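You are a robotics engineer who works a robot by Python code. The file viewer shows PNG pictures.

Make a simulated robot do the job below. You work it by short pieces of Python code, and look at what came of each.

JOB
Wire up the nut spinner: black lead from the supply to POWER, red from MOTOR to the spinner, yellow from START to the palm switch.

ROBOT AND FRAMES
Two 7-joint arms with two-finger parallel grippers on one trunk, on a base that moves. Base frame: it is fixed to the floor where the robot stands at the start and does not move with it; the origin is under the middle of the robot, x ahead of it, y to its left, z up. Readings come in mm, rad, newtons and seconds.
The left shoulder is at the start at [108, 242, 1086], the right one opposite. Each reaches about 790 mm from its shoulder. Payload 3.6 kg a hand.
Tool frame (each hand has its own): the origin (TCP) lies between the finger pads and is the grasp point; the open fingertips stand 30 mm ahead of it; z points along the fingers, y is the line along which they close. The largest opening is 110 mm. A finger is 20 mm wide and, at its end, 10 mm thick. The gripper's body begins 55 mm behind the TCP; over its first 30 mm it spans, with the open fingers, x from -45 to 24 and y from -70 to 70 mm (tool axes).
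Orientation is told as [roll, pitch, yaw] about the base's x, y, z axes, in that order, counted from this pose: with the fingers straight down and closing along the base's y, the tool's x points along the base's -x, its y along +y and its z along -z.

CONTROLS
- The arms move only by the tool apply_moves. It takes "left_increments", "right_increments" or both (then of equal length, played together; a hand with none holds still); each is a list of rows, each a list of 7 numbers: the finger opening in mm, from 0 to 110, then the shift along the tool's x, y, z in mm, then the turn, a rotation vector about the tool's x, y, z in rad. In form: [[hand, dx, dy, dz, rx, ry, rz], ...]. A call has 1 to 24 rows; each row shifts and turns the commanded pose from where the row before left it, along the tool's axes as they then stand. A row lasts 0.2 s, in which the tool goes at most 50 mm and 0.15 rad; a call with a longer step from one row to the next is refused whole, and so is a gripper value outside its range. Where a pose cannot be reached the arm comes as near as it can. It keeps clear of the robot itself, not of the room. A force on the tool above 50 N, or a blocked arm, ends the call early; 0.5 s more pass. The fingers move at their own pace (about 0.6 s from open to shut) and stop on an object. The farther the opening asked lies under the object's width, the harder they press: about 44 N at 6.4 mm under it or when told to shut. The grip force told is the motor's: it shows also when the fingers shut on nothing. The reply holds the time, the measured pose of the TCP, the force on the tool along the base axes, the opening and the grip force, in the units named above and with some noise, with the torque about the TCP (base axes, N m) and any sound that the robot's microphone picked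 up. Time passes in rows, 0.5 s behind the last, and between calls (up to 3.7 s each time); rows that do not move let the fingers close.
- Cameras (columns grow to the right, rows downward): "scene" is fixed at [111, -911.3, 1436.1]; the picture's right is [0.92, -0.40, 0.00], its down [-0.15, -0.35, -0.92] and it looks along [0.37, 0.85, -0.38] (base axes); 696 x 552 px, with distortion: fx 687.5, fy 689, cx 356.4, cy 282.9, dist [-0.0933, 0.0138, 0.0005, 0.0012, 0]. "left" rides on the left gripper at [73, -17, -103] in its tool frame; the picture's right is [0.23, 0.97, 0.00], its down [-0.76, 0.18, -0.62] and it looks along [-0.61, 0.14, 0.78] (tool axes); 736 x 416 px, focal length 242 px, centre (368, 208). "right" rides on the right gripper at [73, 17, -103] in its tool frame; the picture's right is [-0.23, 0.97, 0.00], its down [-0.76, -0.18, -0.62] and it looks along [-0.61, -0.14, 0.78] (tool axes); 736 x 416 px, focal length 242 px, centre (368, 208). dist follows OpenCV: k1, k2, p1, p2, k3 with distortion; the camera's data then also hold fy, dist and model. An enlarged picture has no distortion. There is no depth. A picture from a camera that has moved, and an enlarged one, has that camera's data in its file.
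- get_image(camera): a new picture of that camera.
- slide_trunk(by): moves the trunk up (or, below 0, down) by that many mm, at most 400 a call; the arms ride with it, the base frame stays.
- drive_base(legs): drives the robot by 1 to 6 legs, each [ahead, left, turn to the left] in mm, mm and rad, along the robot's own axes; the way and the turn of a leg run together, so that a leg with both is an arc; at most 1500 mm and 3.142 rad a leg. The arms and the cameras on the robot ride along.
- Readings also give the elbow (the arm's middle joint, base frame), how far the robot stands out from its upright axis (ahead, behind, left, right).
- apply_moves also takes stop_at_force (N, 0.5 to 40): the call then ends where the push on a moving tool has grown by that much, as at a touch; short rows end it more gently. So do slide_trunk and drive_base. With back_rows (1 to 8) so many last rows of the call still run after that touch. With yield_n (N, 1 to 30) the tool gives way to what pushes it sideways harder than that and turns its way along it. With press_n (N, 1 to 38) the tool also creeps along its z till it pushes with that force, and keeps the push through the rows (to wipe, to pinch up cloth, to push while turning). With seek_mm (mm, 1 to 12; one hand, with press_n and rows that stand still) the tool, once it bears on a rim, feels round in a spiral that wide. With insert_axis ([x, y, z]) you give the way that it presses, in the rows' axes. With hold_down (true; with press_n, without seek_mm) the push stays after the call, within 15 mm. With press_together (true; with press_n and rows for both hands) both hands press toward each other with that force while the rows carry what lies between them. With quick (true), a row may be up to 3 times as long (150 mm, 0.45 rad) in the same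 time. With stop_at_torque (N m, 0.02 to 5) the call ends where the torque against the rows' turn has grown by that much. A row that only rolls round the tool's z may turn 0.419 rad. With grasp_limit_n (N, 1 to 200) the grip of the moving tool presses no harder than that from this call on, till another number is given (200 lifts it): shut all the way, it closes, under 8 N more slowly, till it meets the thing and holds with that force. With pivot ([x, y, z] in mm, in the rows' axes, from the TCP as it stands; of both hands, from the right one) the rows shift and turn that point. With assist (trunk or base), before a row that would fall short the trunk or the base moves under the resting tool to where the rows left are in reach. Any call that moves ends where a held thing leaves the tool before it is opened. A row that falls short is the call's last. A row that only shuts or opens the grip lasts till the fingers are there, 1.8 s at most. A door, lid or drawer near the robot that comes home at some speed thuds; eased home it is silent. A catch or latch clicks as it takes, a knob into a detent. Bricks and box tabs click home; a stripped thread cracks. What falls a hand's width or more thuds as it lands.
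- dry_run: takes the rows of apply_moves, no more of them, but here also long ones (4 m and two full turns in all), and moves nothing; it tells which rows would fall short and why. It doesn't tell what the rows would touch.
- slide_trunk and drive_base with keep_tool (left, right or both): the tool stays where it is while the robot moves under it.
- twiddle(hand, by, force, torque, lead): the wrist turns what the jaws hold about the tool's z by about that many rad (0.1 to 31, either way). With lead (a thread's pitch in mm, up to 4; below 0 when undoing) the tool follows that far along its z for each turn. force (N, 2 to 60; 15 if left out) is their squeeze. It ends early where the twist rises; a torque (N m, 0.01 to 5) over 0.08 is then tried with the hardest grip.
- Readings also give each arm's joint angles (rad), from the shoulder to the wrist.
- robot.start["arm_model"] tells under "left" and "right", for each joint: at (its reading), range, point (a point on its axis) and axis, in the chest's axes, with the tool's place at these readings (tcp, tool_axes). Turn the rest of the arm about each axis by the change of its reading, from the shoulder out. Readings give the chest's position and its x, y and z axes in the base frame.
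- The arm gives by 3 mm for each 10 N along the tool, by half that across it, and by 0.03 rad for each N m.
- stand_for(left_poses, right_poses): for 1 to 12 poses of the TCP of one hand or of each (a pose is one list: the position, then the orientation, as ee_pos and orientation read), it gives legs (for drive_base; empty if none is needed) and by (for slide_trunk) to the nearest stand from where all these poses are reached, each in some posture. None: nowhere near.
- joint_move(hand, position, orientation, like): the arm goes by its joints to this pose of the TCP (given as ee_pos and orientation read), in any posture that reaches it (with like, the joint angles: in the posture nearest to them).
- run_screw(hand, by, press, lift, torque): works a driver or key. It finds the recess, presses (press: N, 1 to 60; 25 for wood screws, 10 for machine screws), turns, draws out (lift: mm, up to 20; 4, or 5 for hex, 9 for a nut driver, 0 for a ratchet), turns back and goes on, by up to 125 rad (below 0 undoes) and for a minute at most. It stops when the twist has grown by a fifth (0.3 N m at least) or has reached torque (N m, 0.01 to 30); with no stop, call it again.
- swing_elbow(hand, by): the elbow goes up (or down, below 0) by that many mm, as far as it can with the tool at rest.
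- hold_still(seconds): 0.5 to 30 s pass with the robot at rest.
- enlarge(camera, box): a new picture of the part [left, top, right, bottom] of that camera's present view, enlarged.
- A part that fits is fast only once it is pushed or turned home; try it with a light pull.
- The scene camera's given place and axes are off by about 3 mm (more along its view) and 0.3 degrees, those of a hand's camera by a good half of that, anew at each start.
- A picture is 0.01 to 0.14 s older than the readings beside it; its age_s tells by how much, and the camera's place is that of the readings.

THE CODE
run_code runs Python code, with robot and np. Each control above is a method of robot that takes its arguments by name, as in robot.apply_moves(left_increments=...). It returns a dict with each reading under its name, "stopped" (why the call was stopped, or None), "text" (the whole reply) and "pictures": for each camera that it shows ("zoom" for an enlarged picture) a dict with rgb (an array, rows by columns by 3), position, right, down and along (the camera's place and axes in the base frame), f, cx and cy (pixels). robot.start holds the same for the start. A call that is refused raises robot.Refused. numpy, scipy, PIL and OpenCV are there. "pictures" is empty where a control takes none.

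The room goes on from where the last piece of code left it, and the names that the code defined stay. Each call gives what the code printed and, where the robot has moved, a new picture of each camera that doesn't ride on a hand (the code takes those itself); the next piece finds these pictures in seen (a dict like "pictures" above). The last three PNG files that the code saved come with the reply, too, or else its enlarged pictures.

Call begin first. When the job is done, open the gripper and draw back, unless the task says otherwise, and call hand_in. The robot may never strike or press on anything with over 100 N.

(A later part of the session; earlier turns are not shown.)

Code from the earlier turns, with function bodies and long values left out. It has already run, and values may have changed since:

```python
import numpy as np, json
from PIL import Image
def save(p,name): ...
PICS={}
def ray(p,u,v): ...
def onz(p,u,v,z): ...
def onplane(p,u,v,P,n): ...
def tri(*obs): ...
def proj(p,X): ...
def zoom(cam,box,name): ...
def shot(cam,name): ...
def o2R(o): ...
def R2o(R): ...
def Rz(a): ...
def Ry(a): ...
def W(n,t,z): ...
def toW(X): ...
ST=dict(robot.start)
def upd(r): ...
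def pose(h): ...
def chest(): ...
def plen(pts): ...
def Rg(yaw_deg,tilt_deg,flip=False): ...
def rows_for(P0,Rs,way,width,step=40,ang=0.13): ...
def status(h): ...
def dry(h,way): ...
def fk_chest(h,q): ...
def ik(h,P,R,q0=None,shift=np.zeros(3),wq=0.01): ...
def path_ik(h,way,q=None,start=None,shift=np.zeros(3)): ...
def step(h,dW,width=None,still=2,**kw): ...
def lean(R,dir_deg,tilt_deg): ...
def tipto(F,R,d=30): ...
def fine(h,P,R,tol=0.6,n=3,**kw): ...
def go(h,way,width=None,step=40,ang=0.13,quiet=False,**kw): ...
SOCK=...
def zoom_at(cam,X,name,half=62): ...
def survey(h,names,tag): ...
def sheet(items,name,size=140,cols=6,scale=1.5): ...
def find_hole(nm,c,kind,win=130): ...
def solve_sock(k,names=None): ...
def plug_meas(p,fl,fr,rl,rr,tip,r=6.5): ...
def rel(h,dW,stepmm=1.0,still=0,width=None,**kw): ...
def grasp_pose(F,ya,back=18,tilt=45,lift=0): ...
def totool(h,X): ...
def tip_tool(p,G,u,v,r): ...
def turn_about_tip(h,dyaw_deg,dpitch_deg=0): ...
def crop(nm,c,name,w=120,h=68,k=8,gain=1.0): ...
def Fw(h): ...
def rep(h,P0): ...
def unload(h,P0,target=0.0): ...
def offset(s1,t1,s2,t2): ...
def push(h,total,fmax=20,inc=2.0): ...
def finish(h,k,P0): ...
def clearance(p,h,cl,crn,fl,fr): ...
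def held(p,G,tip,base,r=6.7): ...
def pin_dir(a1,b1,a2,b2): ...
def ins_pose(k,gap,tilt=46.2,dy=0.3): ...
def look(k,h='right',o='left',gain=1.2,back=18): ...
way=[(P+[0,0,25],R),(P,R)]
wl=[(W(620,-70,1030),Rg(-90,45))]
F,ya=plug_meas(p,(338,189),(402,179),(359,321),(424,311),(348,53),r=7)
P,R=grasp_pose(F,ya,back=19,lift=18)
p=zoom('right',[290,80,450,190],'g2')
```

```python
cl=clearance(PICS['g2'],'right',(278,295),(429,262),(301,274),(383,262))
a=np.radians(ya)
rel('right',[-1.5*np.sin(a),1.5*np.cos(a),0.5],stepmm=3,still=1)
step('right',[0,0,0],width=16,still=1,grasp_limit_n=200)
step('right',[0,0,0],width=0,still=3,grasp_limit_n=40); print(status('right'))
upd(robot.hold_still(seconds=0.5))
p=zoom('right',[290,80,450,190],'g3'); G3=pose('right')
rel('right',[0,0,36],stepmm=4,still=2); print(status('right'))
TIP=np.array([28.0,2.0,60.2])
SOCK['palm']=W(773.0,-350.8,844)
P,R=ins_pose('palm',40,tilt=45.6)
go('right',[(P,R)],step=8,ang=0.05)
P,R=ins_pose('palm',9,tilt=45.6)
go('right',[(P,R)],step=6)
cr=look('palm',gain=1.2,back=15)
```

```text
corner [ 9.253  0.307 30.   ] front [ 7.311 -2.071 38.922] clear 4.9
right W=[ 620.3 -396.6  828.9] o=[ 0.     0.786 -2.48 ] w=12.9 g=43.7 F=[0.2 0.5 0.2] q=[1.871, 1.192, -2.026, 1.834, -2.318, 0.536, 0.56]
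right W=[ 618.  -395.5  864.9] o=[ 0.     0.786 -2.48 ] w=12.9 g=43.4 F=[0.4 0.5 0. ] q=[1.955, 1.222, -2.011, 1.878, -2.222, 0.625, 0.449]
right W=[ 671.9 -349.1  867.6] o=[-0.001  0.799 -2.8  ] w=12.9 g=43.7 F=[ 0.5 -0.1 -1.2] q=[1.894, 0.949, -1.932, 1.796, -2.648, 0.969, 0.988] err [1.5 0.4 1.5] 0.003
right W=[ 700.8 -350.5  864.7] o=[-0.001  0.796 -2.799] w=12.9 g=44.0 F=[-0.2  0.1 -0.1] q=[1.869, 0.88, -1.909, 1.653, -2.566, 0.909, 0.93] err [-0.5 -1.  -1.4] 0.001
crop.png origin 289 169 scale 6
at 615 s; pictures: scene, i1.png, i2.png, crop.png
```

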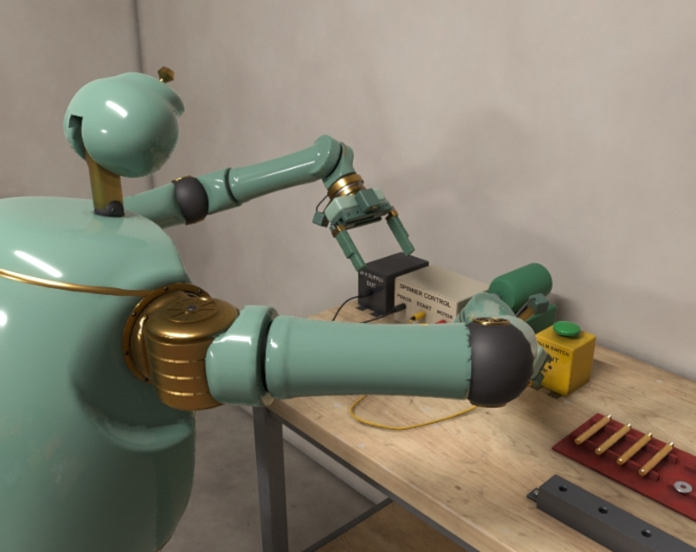

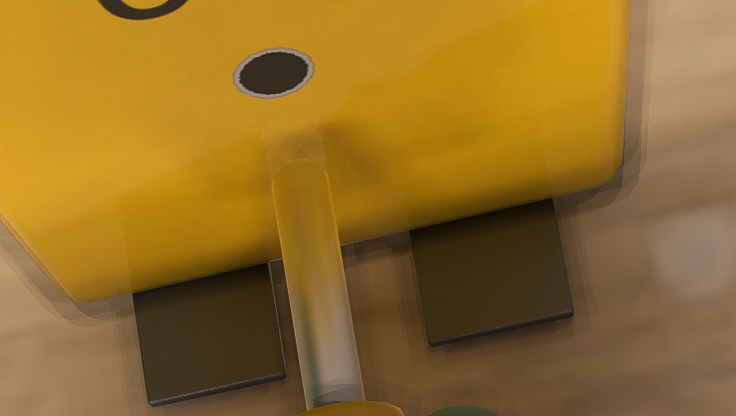

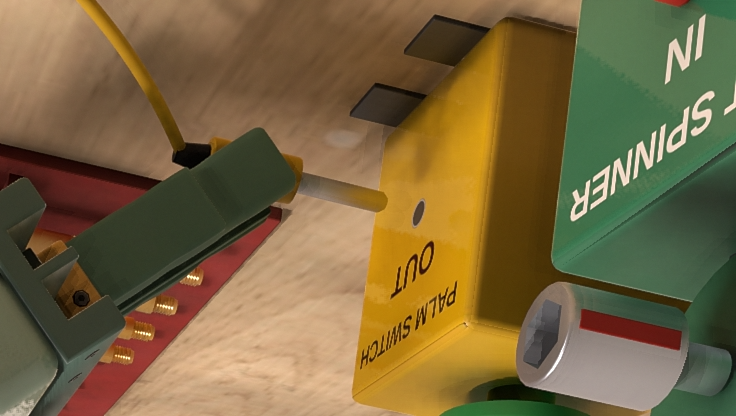

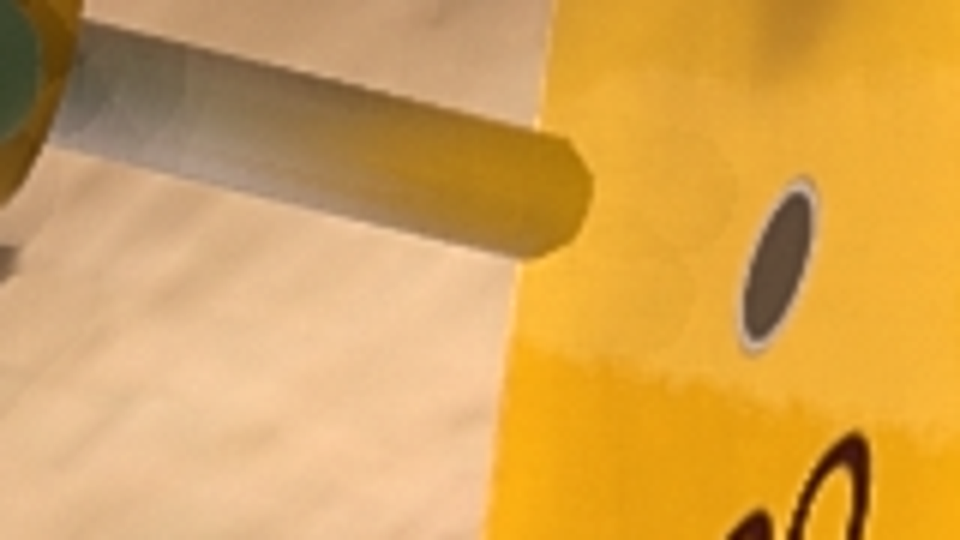

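```python
d=offset((274,73),(297,159),cr(778,265),cr(591,211))
v=pin_dir((300,185),(334,395),cr(500,189),cr(150,102))
rel('right',[d[0]-3.5,d[1],d[2]],stepmm=2,still=2)
cr=look('palm',gain=1.2,back=15)
```

```text
sock [ 774.2 -349.9  840.9] [0.88, 0.88] tip [ 764.2 -350.8  839.8] [0.89, 0.89] diff [9.97 0.95 1.08]
pin yaw,pitch 0.3 0.9
crop.png origin 289 169 scale 6
at 617 s; pictures: scene, i1.png, i2.png, crop.png
```

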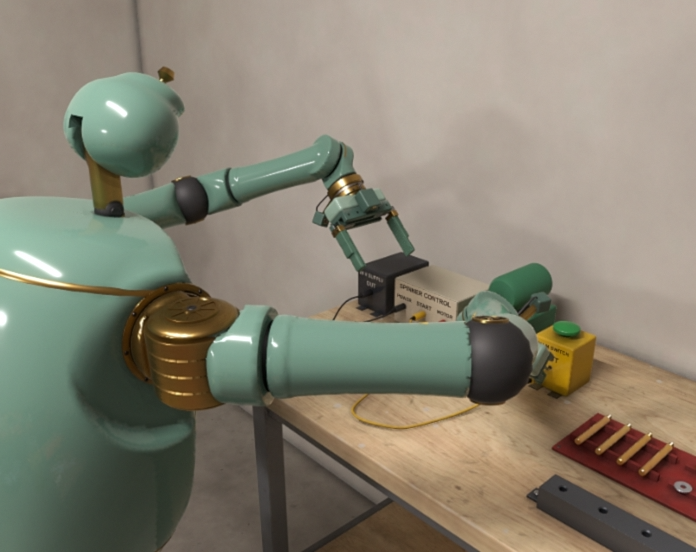

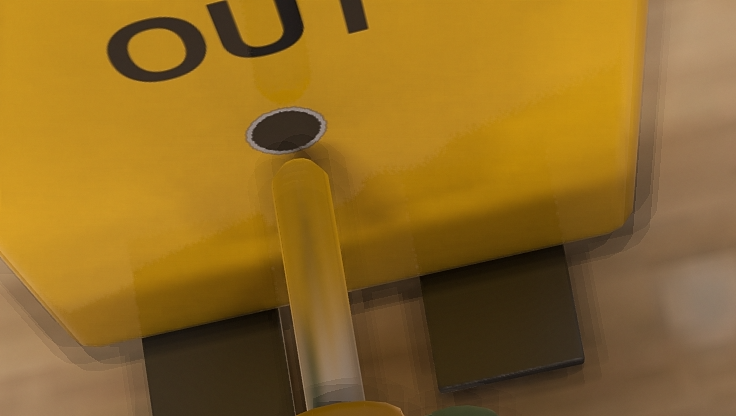

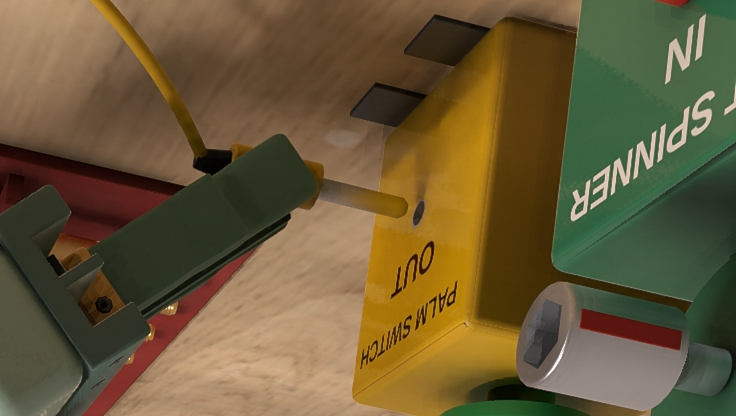

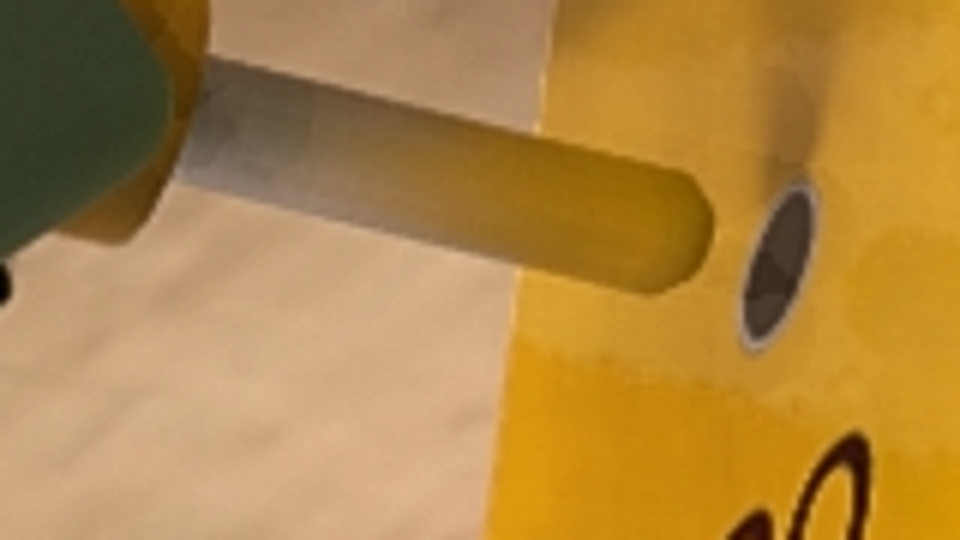

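```python
d=offset((286.5,130.5),(297,159),cr(778,265),cr(712,246))
rel('right',[0.5,d[1]*0.8,d[2]*0.6],stepmm=2,still=1)
P0,snap=push('right',37,fmax=20)
cr=look('palm',gain=1.2,back=15)
```

```text
sock [ 773.5 -348.7  841.3] [0.67, 0.67] tip [ 770.1 -349.3  840.8] [0.73, 0.73] diff [3.34 0.62 0.5 ]
  d [ 2.5 -0.3 -0.5] F [0.  0.1 0.3]
  d [ 5.7 -0.6  0.4] F [ 0.3 -0.4 -0.3]
  d [ 7.4  0.1 -1.3] F [ 0.1 -1.1 -0.7]
  d [ 9.5  0.4 -0.8] F [ 0.3 -0.3 -0.2]
  d [10.7  1.3 -0.4] F [-0.1 -2.6 -0.7]
  d [11.3  0.5 -0.3] F [-0.9 -2.  -0.4]
  d [14.9  0.7  0.8] F [-1.4 -1.2  0.7]
  d [15.8  0.6  0.4] F [-3.2 -0.9 -1. ]
  d [17.8  0.6  0.4] F [-3.1 -0.4 -0.4]
  d [18.6 -0.6  0.3] F [-2.6 -1.5 -1. ]
  d [20.9  0.3  0.3] F [-3.8 -2.  -1.8]
  d [22.4 -0.3  0.4] F [-6.4 -1.9 -0.1]
  d [22.  -0.7  0.5] F [-8.7 -1.   0.1]
  d [25.6 -0.1  0.8] F [-11.6  -1.2   0.2]
  d [26.6  0.9  0.4] F [-8.3 -0.8 -0.3]
  d [29.5 -0.  -0.5] F [-9.  -0.6  0.2]
  d [31.9 -0.2  0.4] F [-9.3 -0.3 -0.2]
['heard: snap']
  d [32.8 -0.2  0.5] F [-9.2 -0.5 -0.2]
  d [34.4  1.5  0.9] F [-8.9  0.1  0. ]
  d [34.5  1.4  1. ] F [-17.2   0.1   0.8]
crop.png origin 290 163 scale 6
at 643 s; pictures: scene, i1.png, i2.png, crop.png
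```

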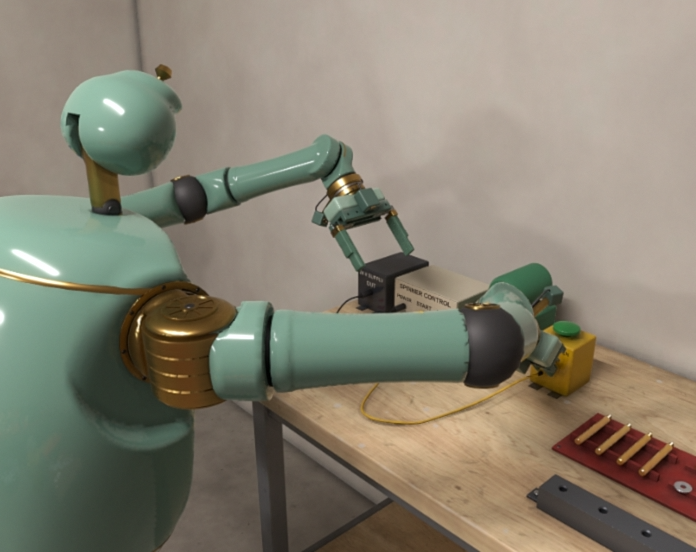

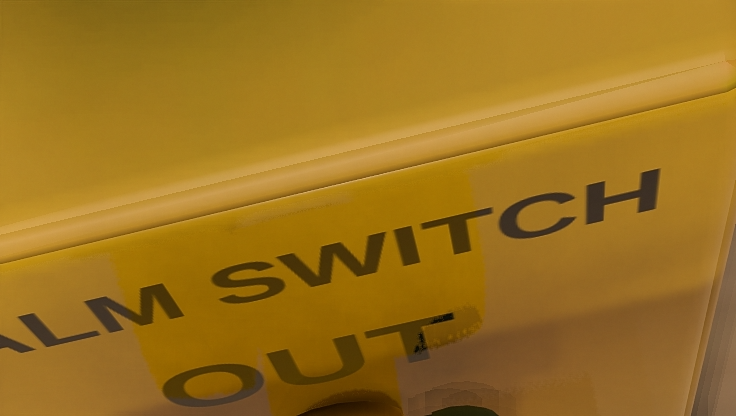

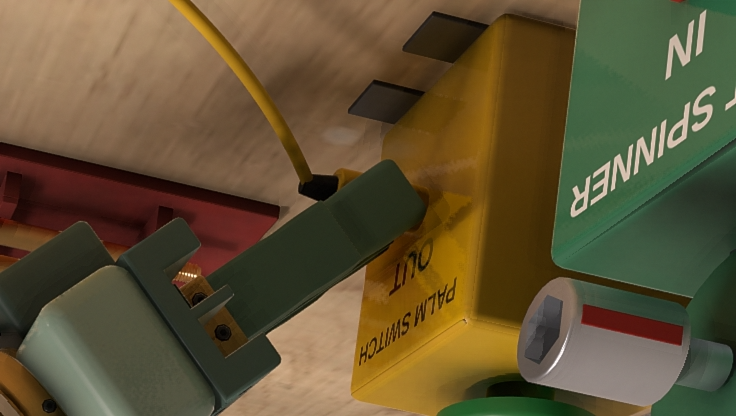

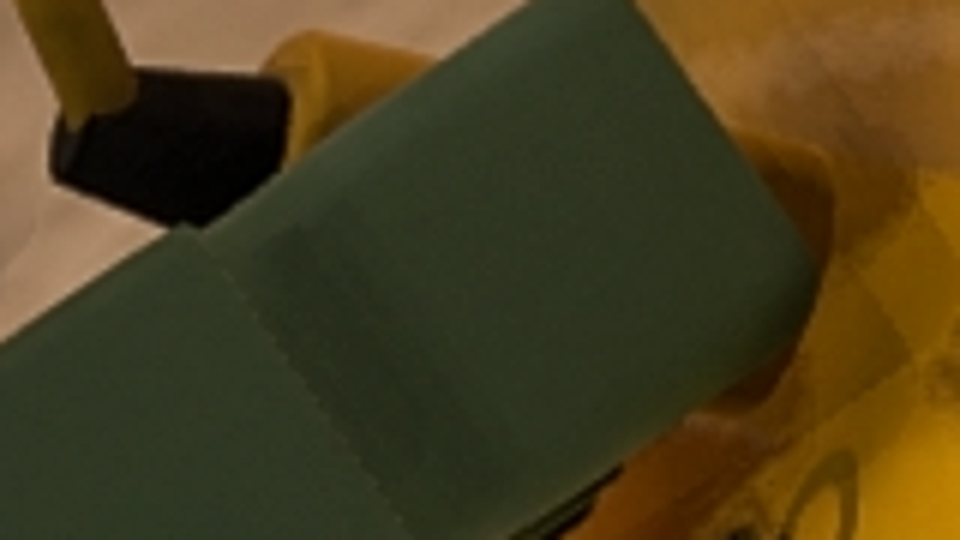

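```python
finish('right','palm',P0)
cr=look('palm',gain=1.2,back=15)
go('left',[(W(560,130,1080),Rg(-90,30))])
go('right',[(W(660,-340,950),Rg(0,42,True))],step=20)
go('right',[(W(700,-230,960),Rg(0,42,True))],width=110,step=20)
upd(robot.hold_still(seconds=1))
pa=zoom_at('right',W(745,-285,844),'fin1',half=170)
go('right',[(W(700,-20,960),Rg(0,42,True))],step=20)
upd(robot.hold_still(seconds=1))
pb=zoom_at('right',W(745,0,844),'fin2',half=220)
Image.open('i2.png').save('i2.png')
```

```text
d [34.3  1.4  0.9] F [-7.7  0.3 -0.4]
  d [34.2  1.4  0.7] F [-2.8 -0.7 -0.5]
  d [34.2  1.4  0.7] F [-2.2 -0.4 -0.8]
  d [34.2  1.5  0.6] F [-0.3 -1.6  0.2]
pull
  d [34.   1.5  0.4] F [ 4.3 -1.  -0.3]
  d [34.1  1.4  0.4] F [ 3.   0.3 -0.9]
relax
  d [34.1  1.4  0.4] F [2.9 0.2 1.1]
  d [34.2  1.3  0.7] F [-2.   0.3 -2.6]
tip when seated [ 803.947 -349.006  844.538]
crop.png origin 288 168 scale 6
left W=[ 559.3  129.7 1080.5] o=[ 0.    -0.528 -1.236] w=109.8 g=0.1 F=[-1.1 -0.5 -0.4] q=[1.96, 0.834, -1.26, 1.607, 2.655, -1.915, -0.052] err [-0.7 -0.3  0.5] 0.005
right W=[ 659.3 -339.3  951.1] o=[-0.003  0.735 -2.816] w=28.7 g=0.0 F=[-0.3  0.2  0.5] q=[2.101, 0.951, -1.918, 1.852, -2.414, 1.162, 0.789] err [-0.7  0.7  1.1] 0.005
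right W=[ 700.1 -230.7  959.8] o=[ 0.     0.73  -2.812] w=109.4 g=0.1 F=[0.5 0.2 0.2] q=[2.084, 0.602, -1.888, 1.644, -2.398, 1.234, 0.89] err [ 0.1 -0.7 -0.2] 0.004
right W=[699.9 -21.1 960.3] o=[ 0.001  0.73  -2.812] w=109.4 g=0.1 F=[1.  0.6 0.2] q=[2.025, 0.007, -1.822, 1.225, -2.41, 1.396, 0.972] err [-0.1 -1.1  0.3] 0.004
at 663 s; pictures: scene, fin1.png, fin2.png, i2.png
```

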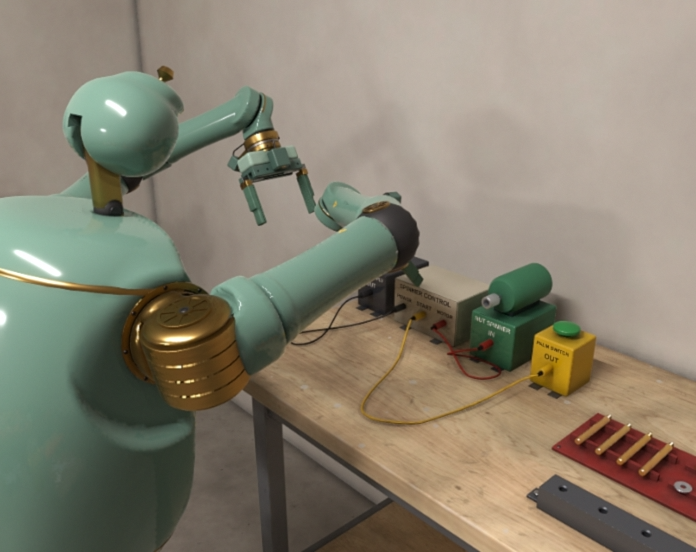

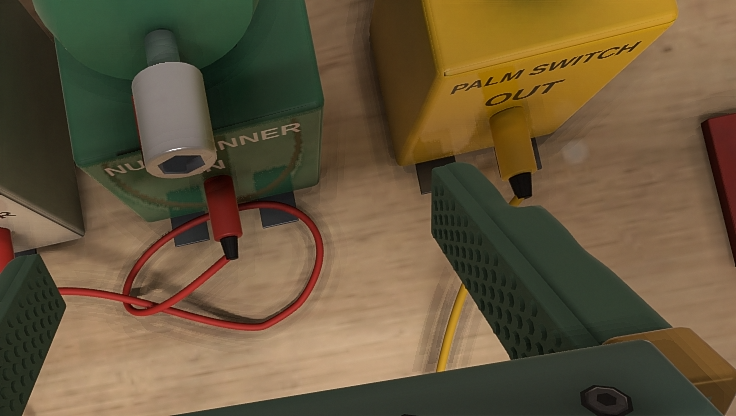

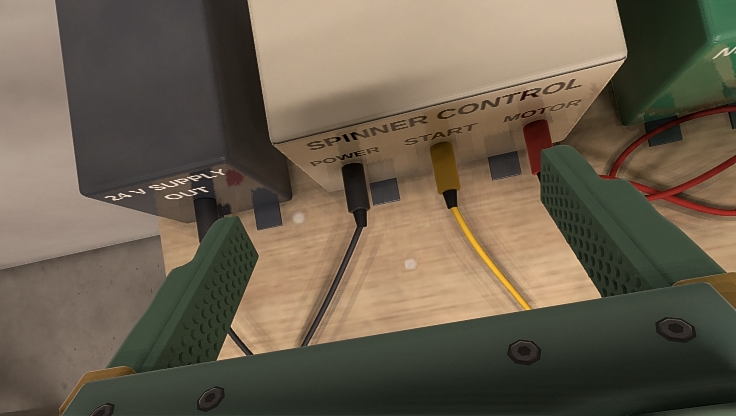

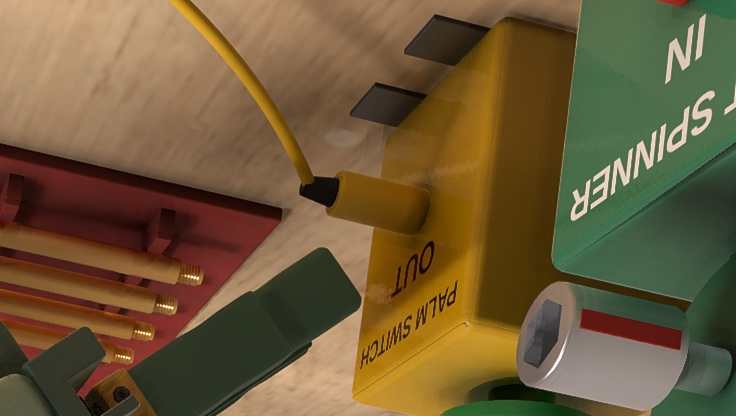

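```python
wr=[(W(620,-120,1050),Rg(0,30,True)),(W(480,-300,1180),Rg(-150,0))]
dry('right',wr); go('right',wr,width=110,step=30)
wl=[(W(500,170,1100),Rg(-90,10))]; dry('left',wl); go('left',wl,width=110,step=30)
upd(robot.hold_still(seconds=5)); print(ST['text'][-400:])
zoom('scene',[345,245,475,350],'f1'); zoom('scene',[450,300,610,410],'f2'); zoom('scene',[500,380,696,535],'f3')
```

```text
every row is in reach
right W=[ 481.  -297.9 1178. ] o=[-0.006  0.007 -2.282] w=109.4 g=0.1 F=[ 0.5 -0.9 -0.5] q=[2.726, 0.756, -1.923, 1.644, -1.742, 2.293, -0.515] err [ 1.   2.1 -2. ] 0.01
every row is in reach
left W=[ 501.5  171.2 1099.9] o=[ 0.003 -0.171 -1.243] w=109.8 g=0.0 F=[-0.1  0.3  0.5] q=[2.232, 0.89, -1.477, 1.791, 2.806, -2.203, 0.215] err [ 1.5  1.2 -0.1] 0.006
th: 109.4
right_grasp_force: 0.0
right_joint angles: [2.728, 0.752, -1.925, 1.642, -1.744, 2.295, -0.515]
right_elbow: [424.8, -371.3, 1280.5]
trunk travel left (down, up): [-208.0, 555.0]
robot x, y, heading: [36.2, -44.1, 0.322]
stands out: [560.0, 306.0, 534.0, 510.0]
chest position: [118.7, -13.5, 1093.4]
chest axes: [[0.9202, 0.3072, -0.2424], [-0.3167, 0.9485, 0.0], [0.2299, 0.0768, 0.9702]]
at 673 s; pictures: scene, f1.png, f2.png, f3.png
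```

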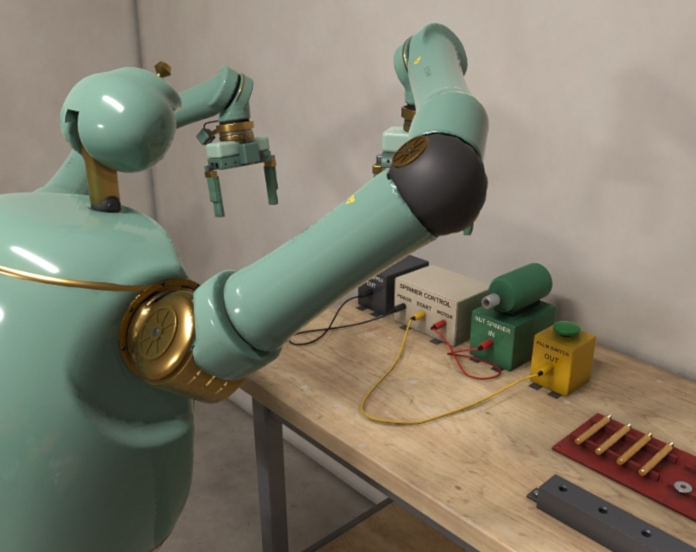

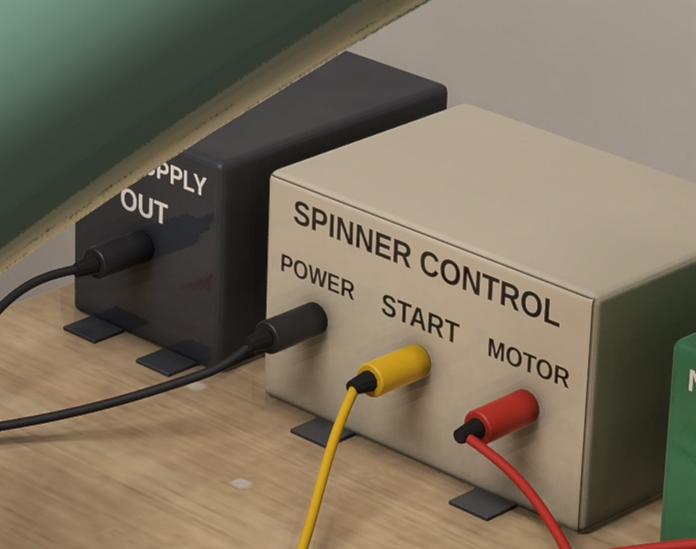

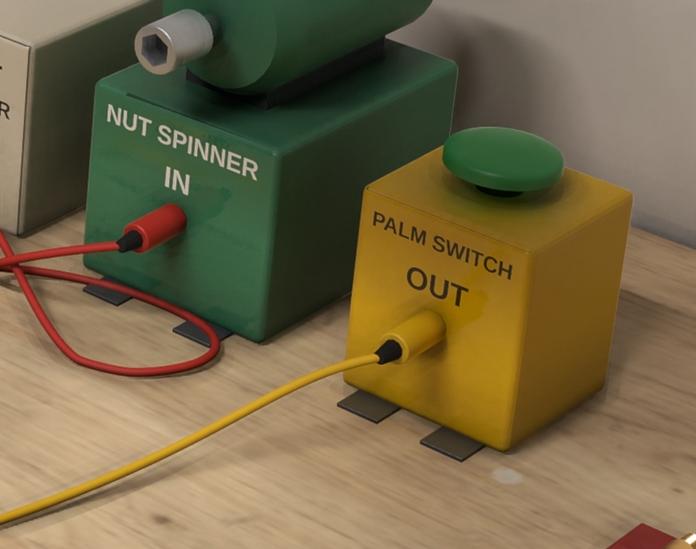

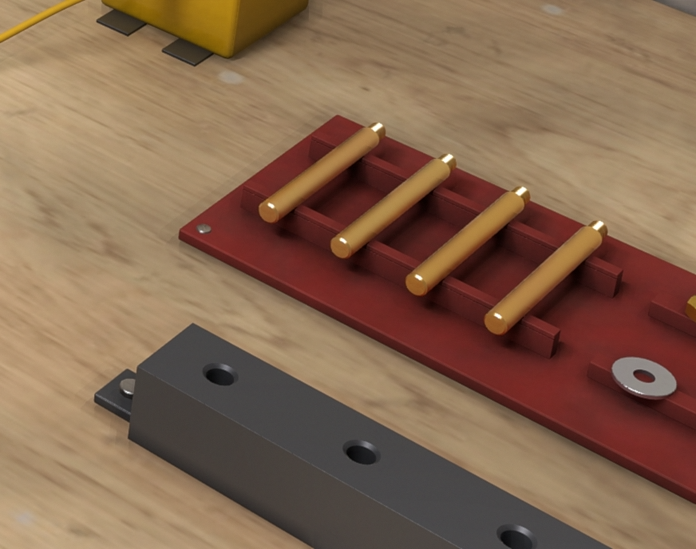

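Request:
hand_in()

```text
Handed in.
```

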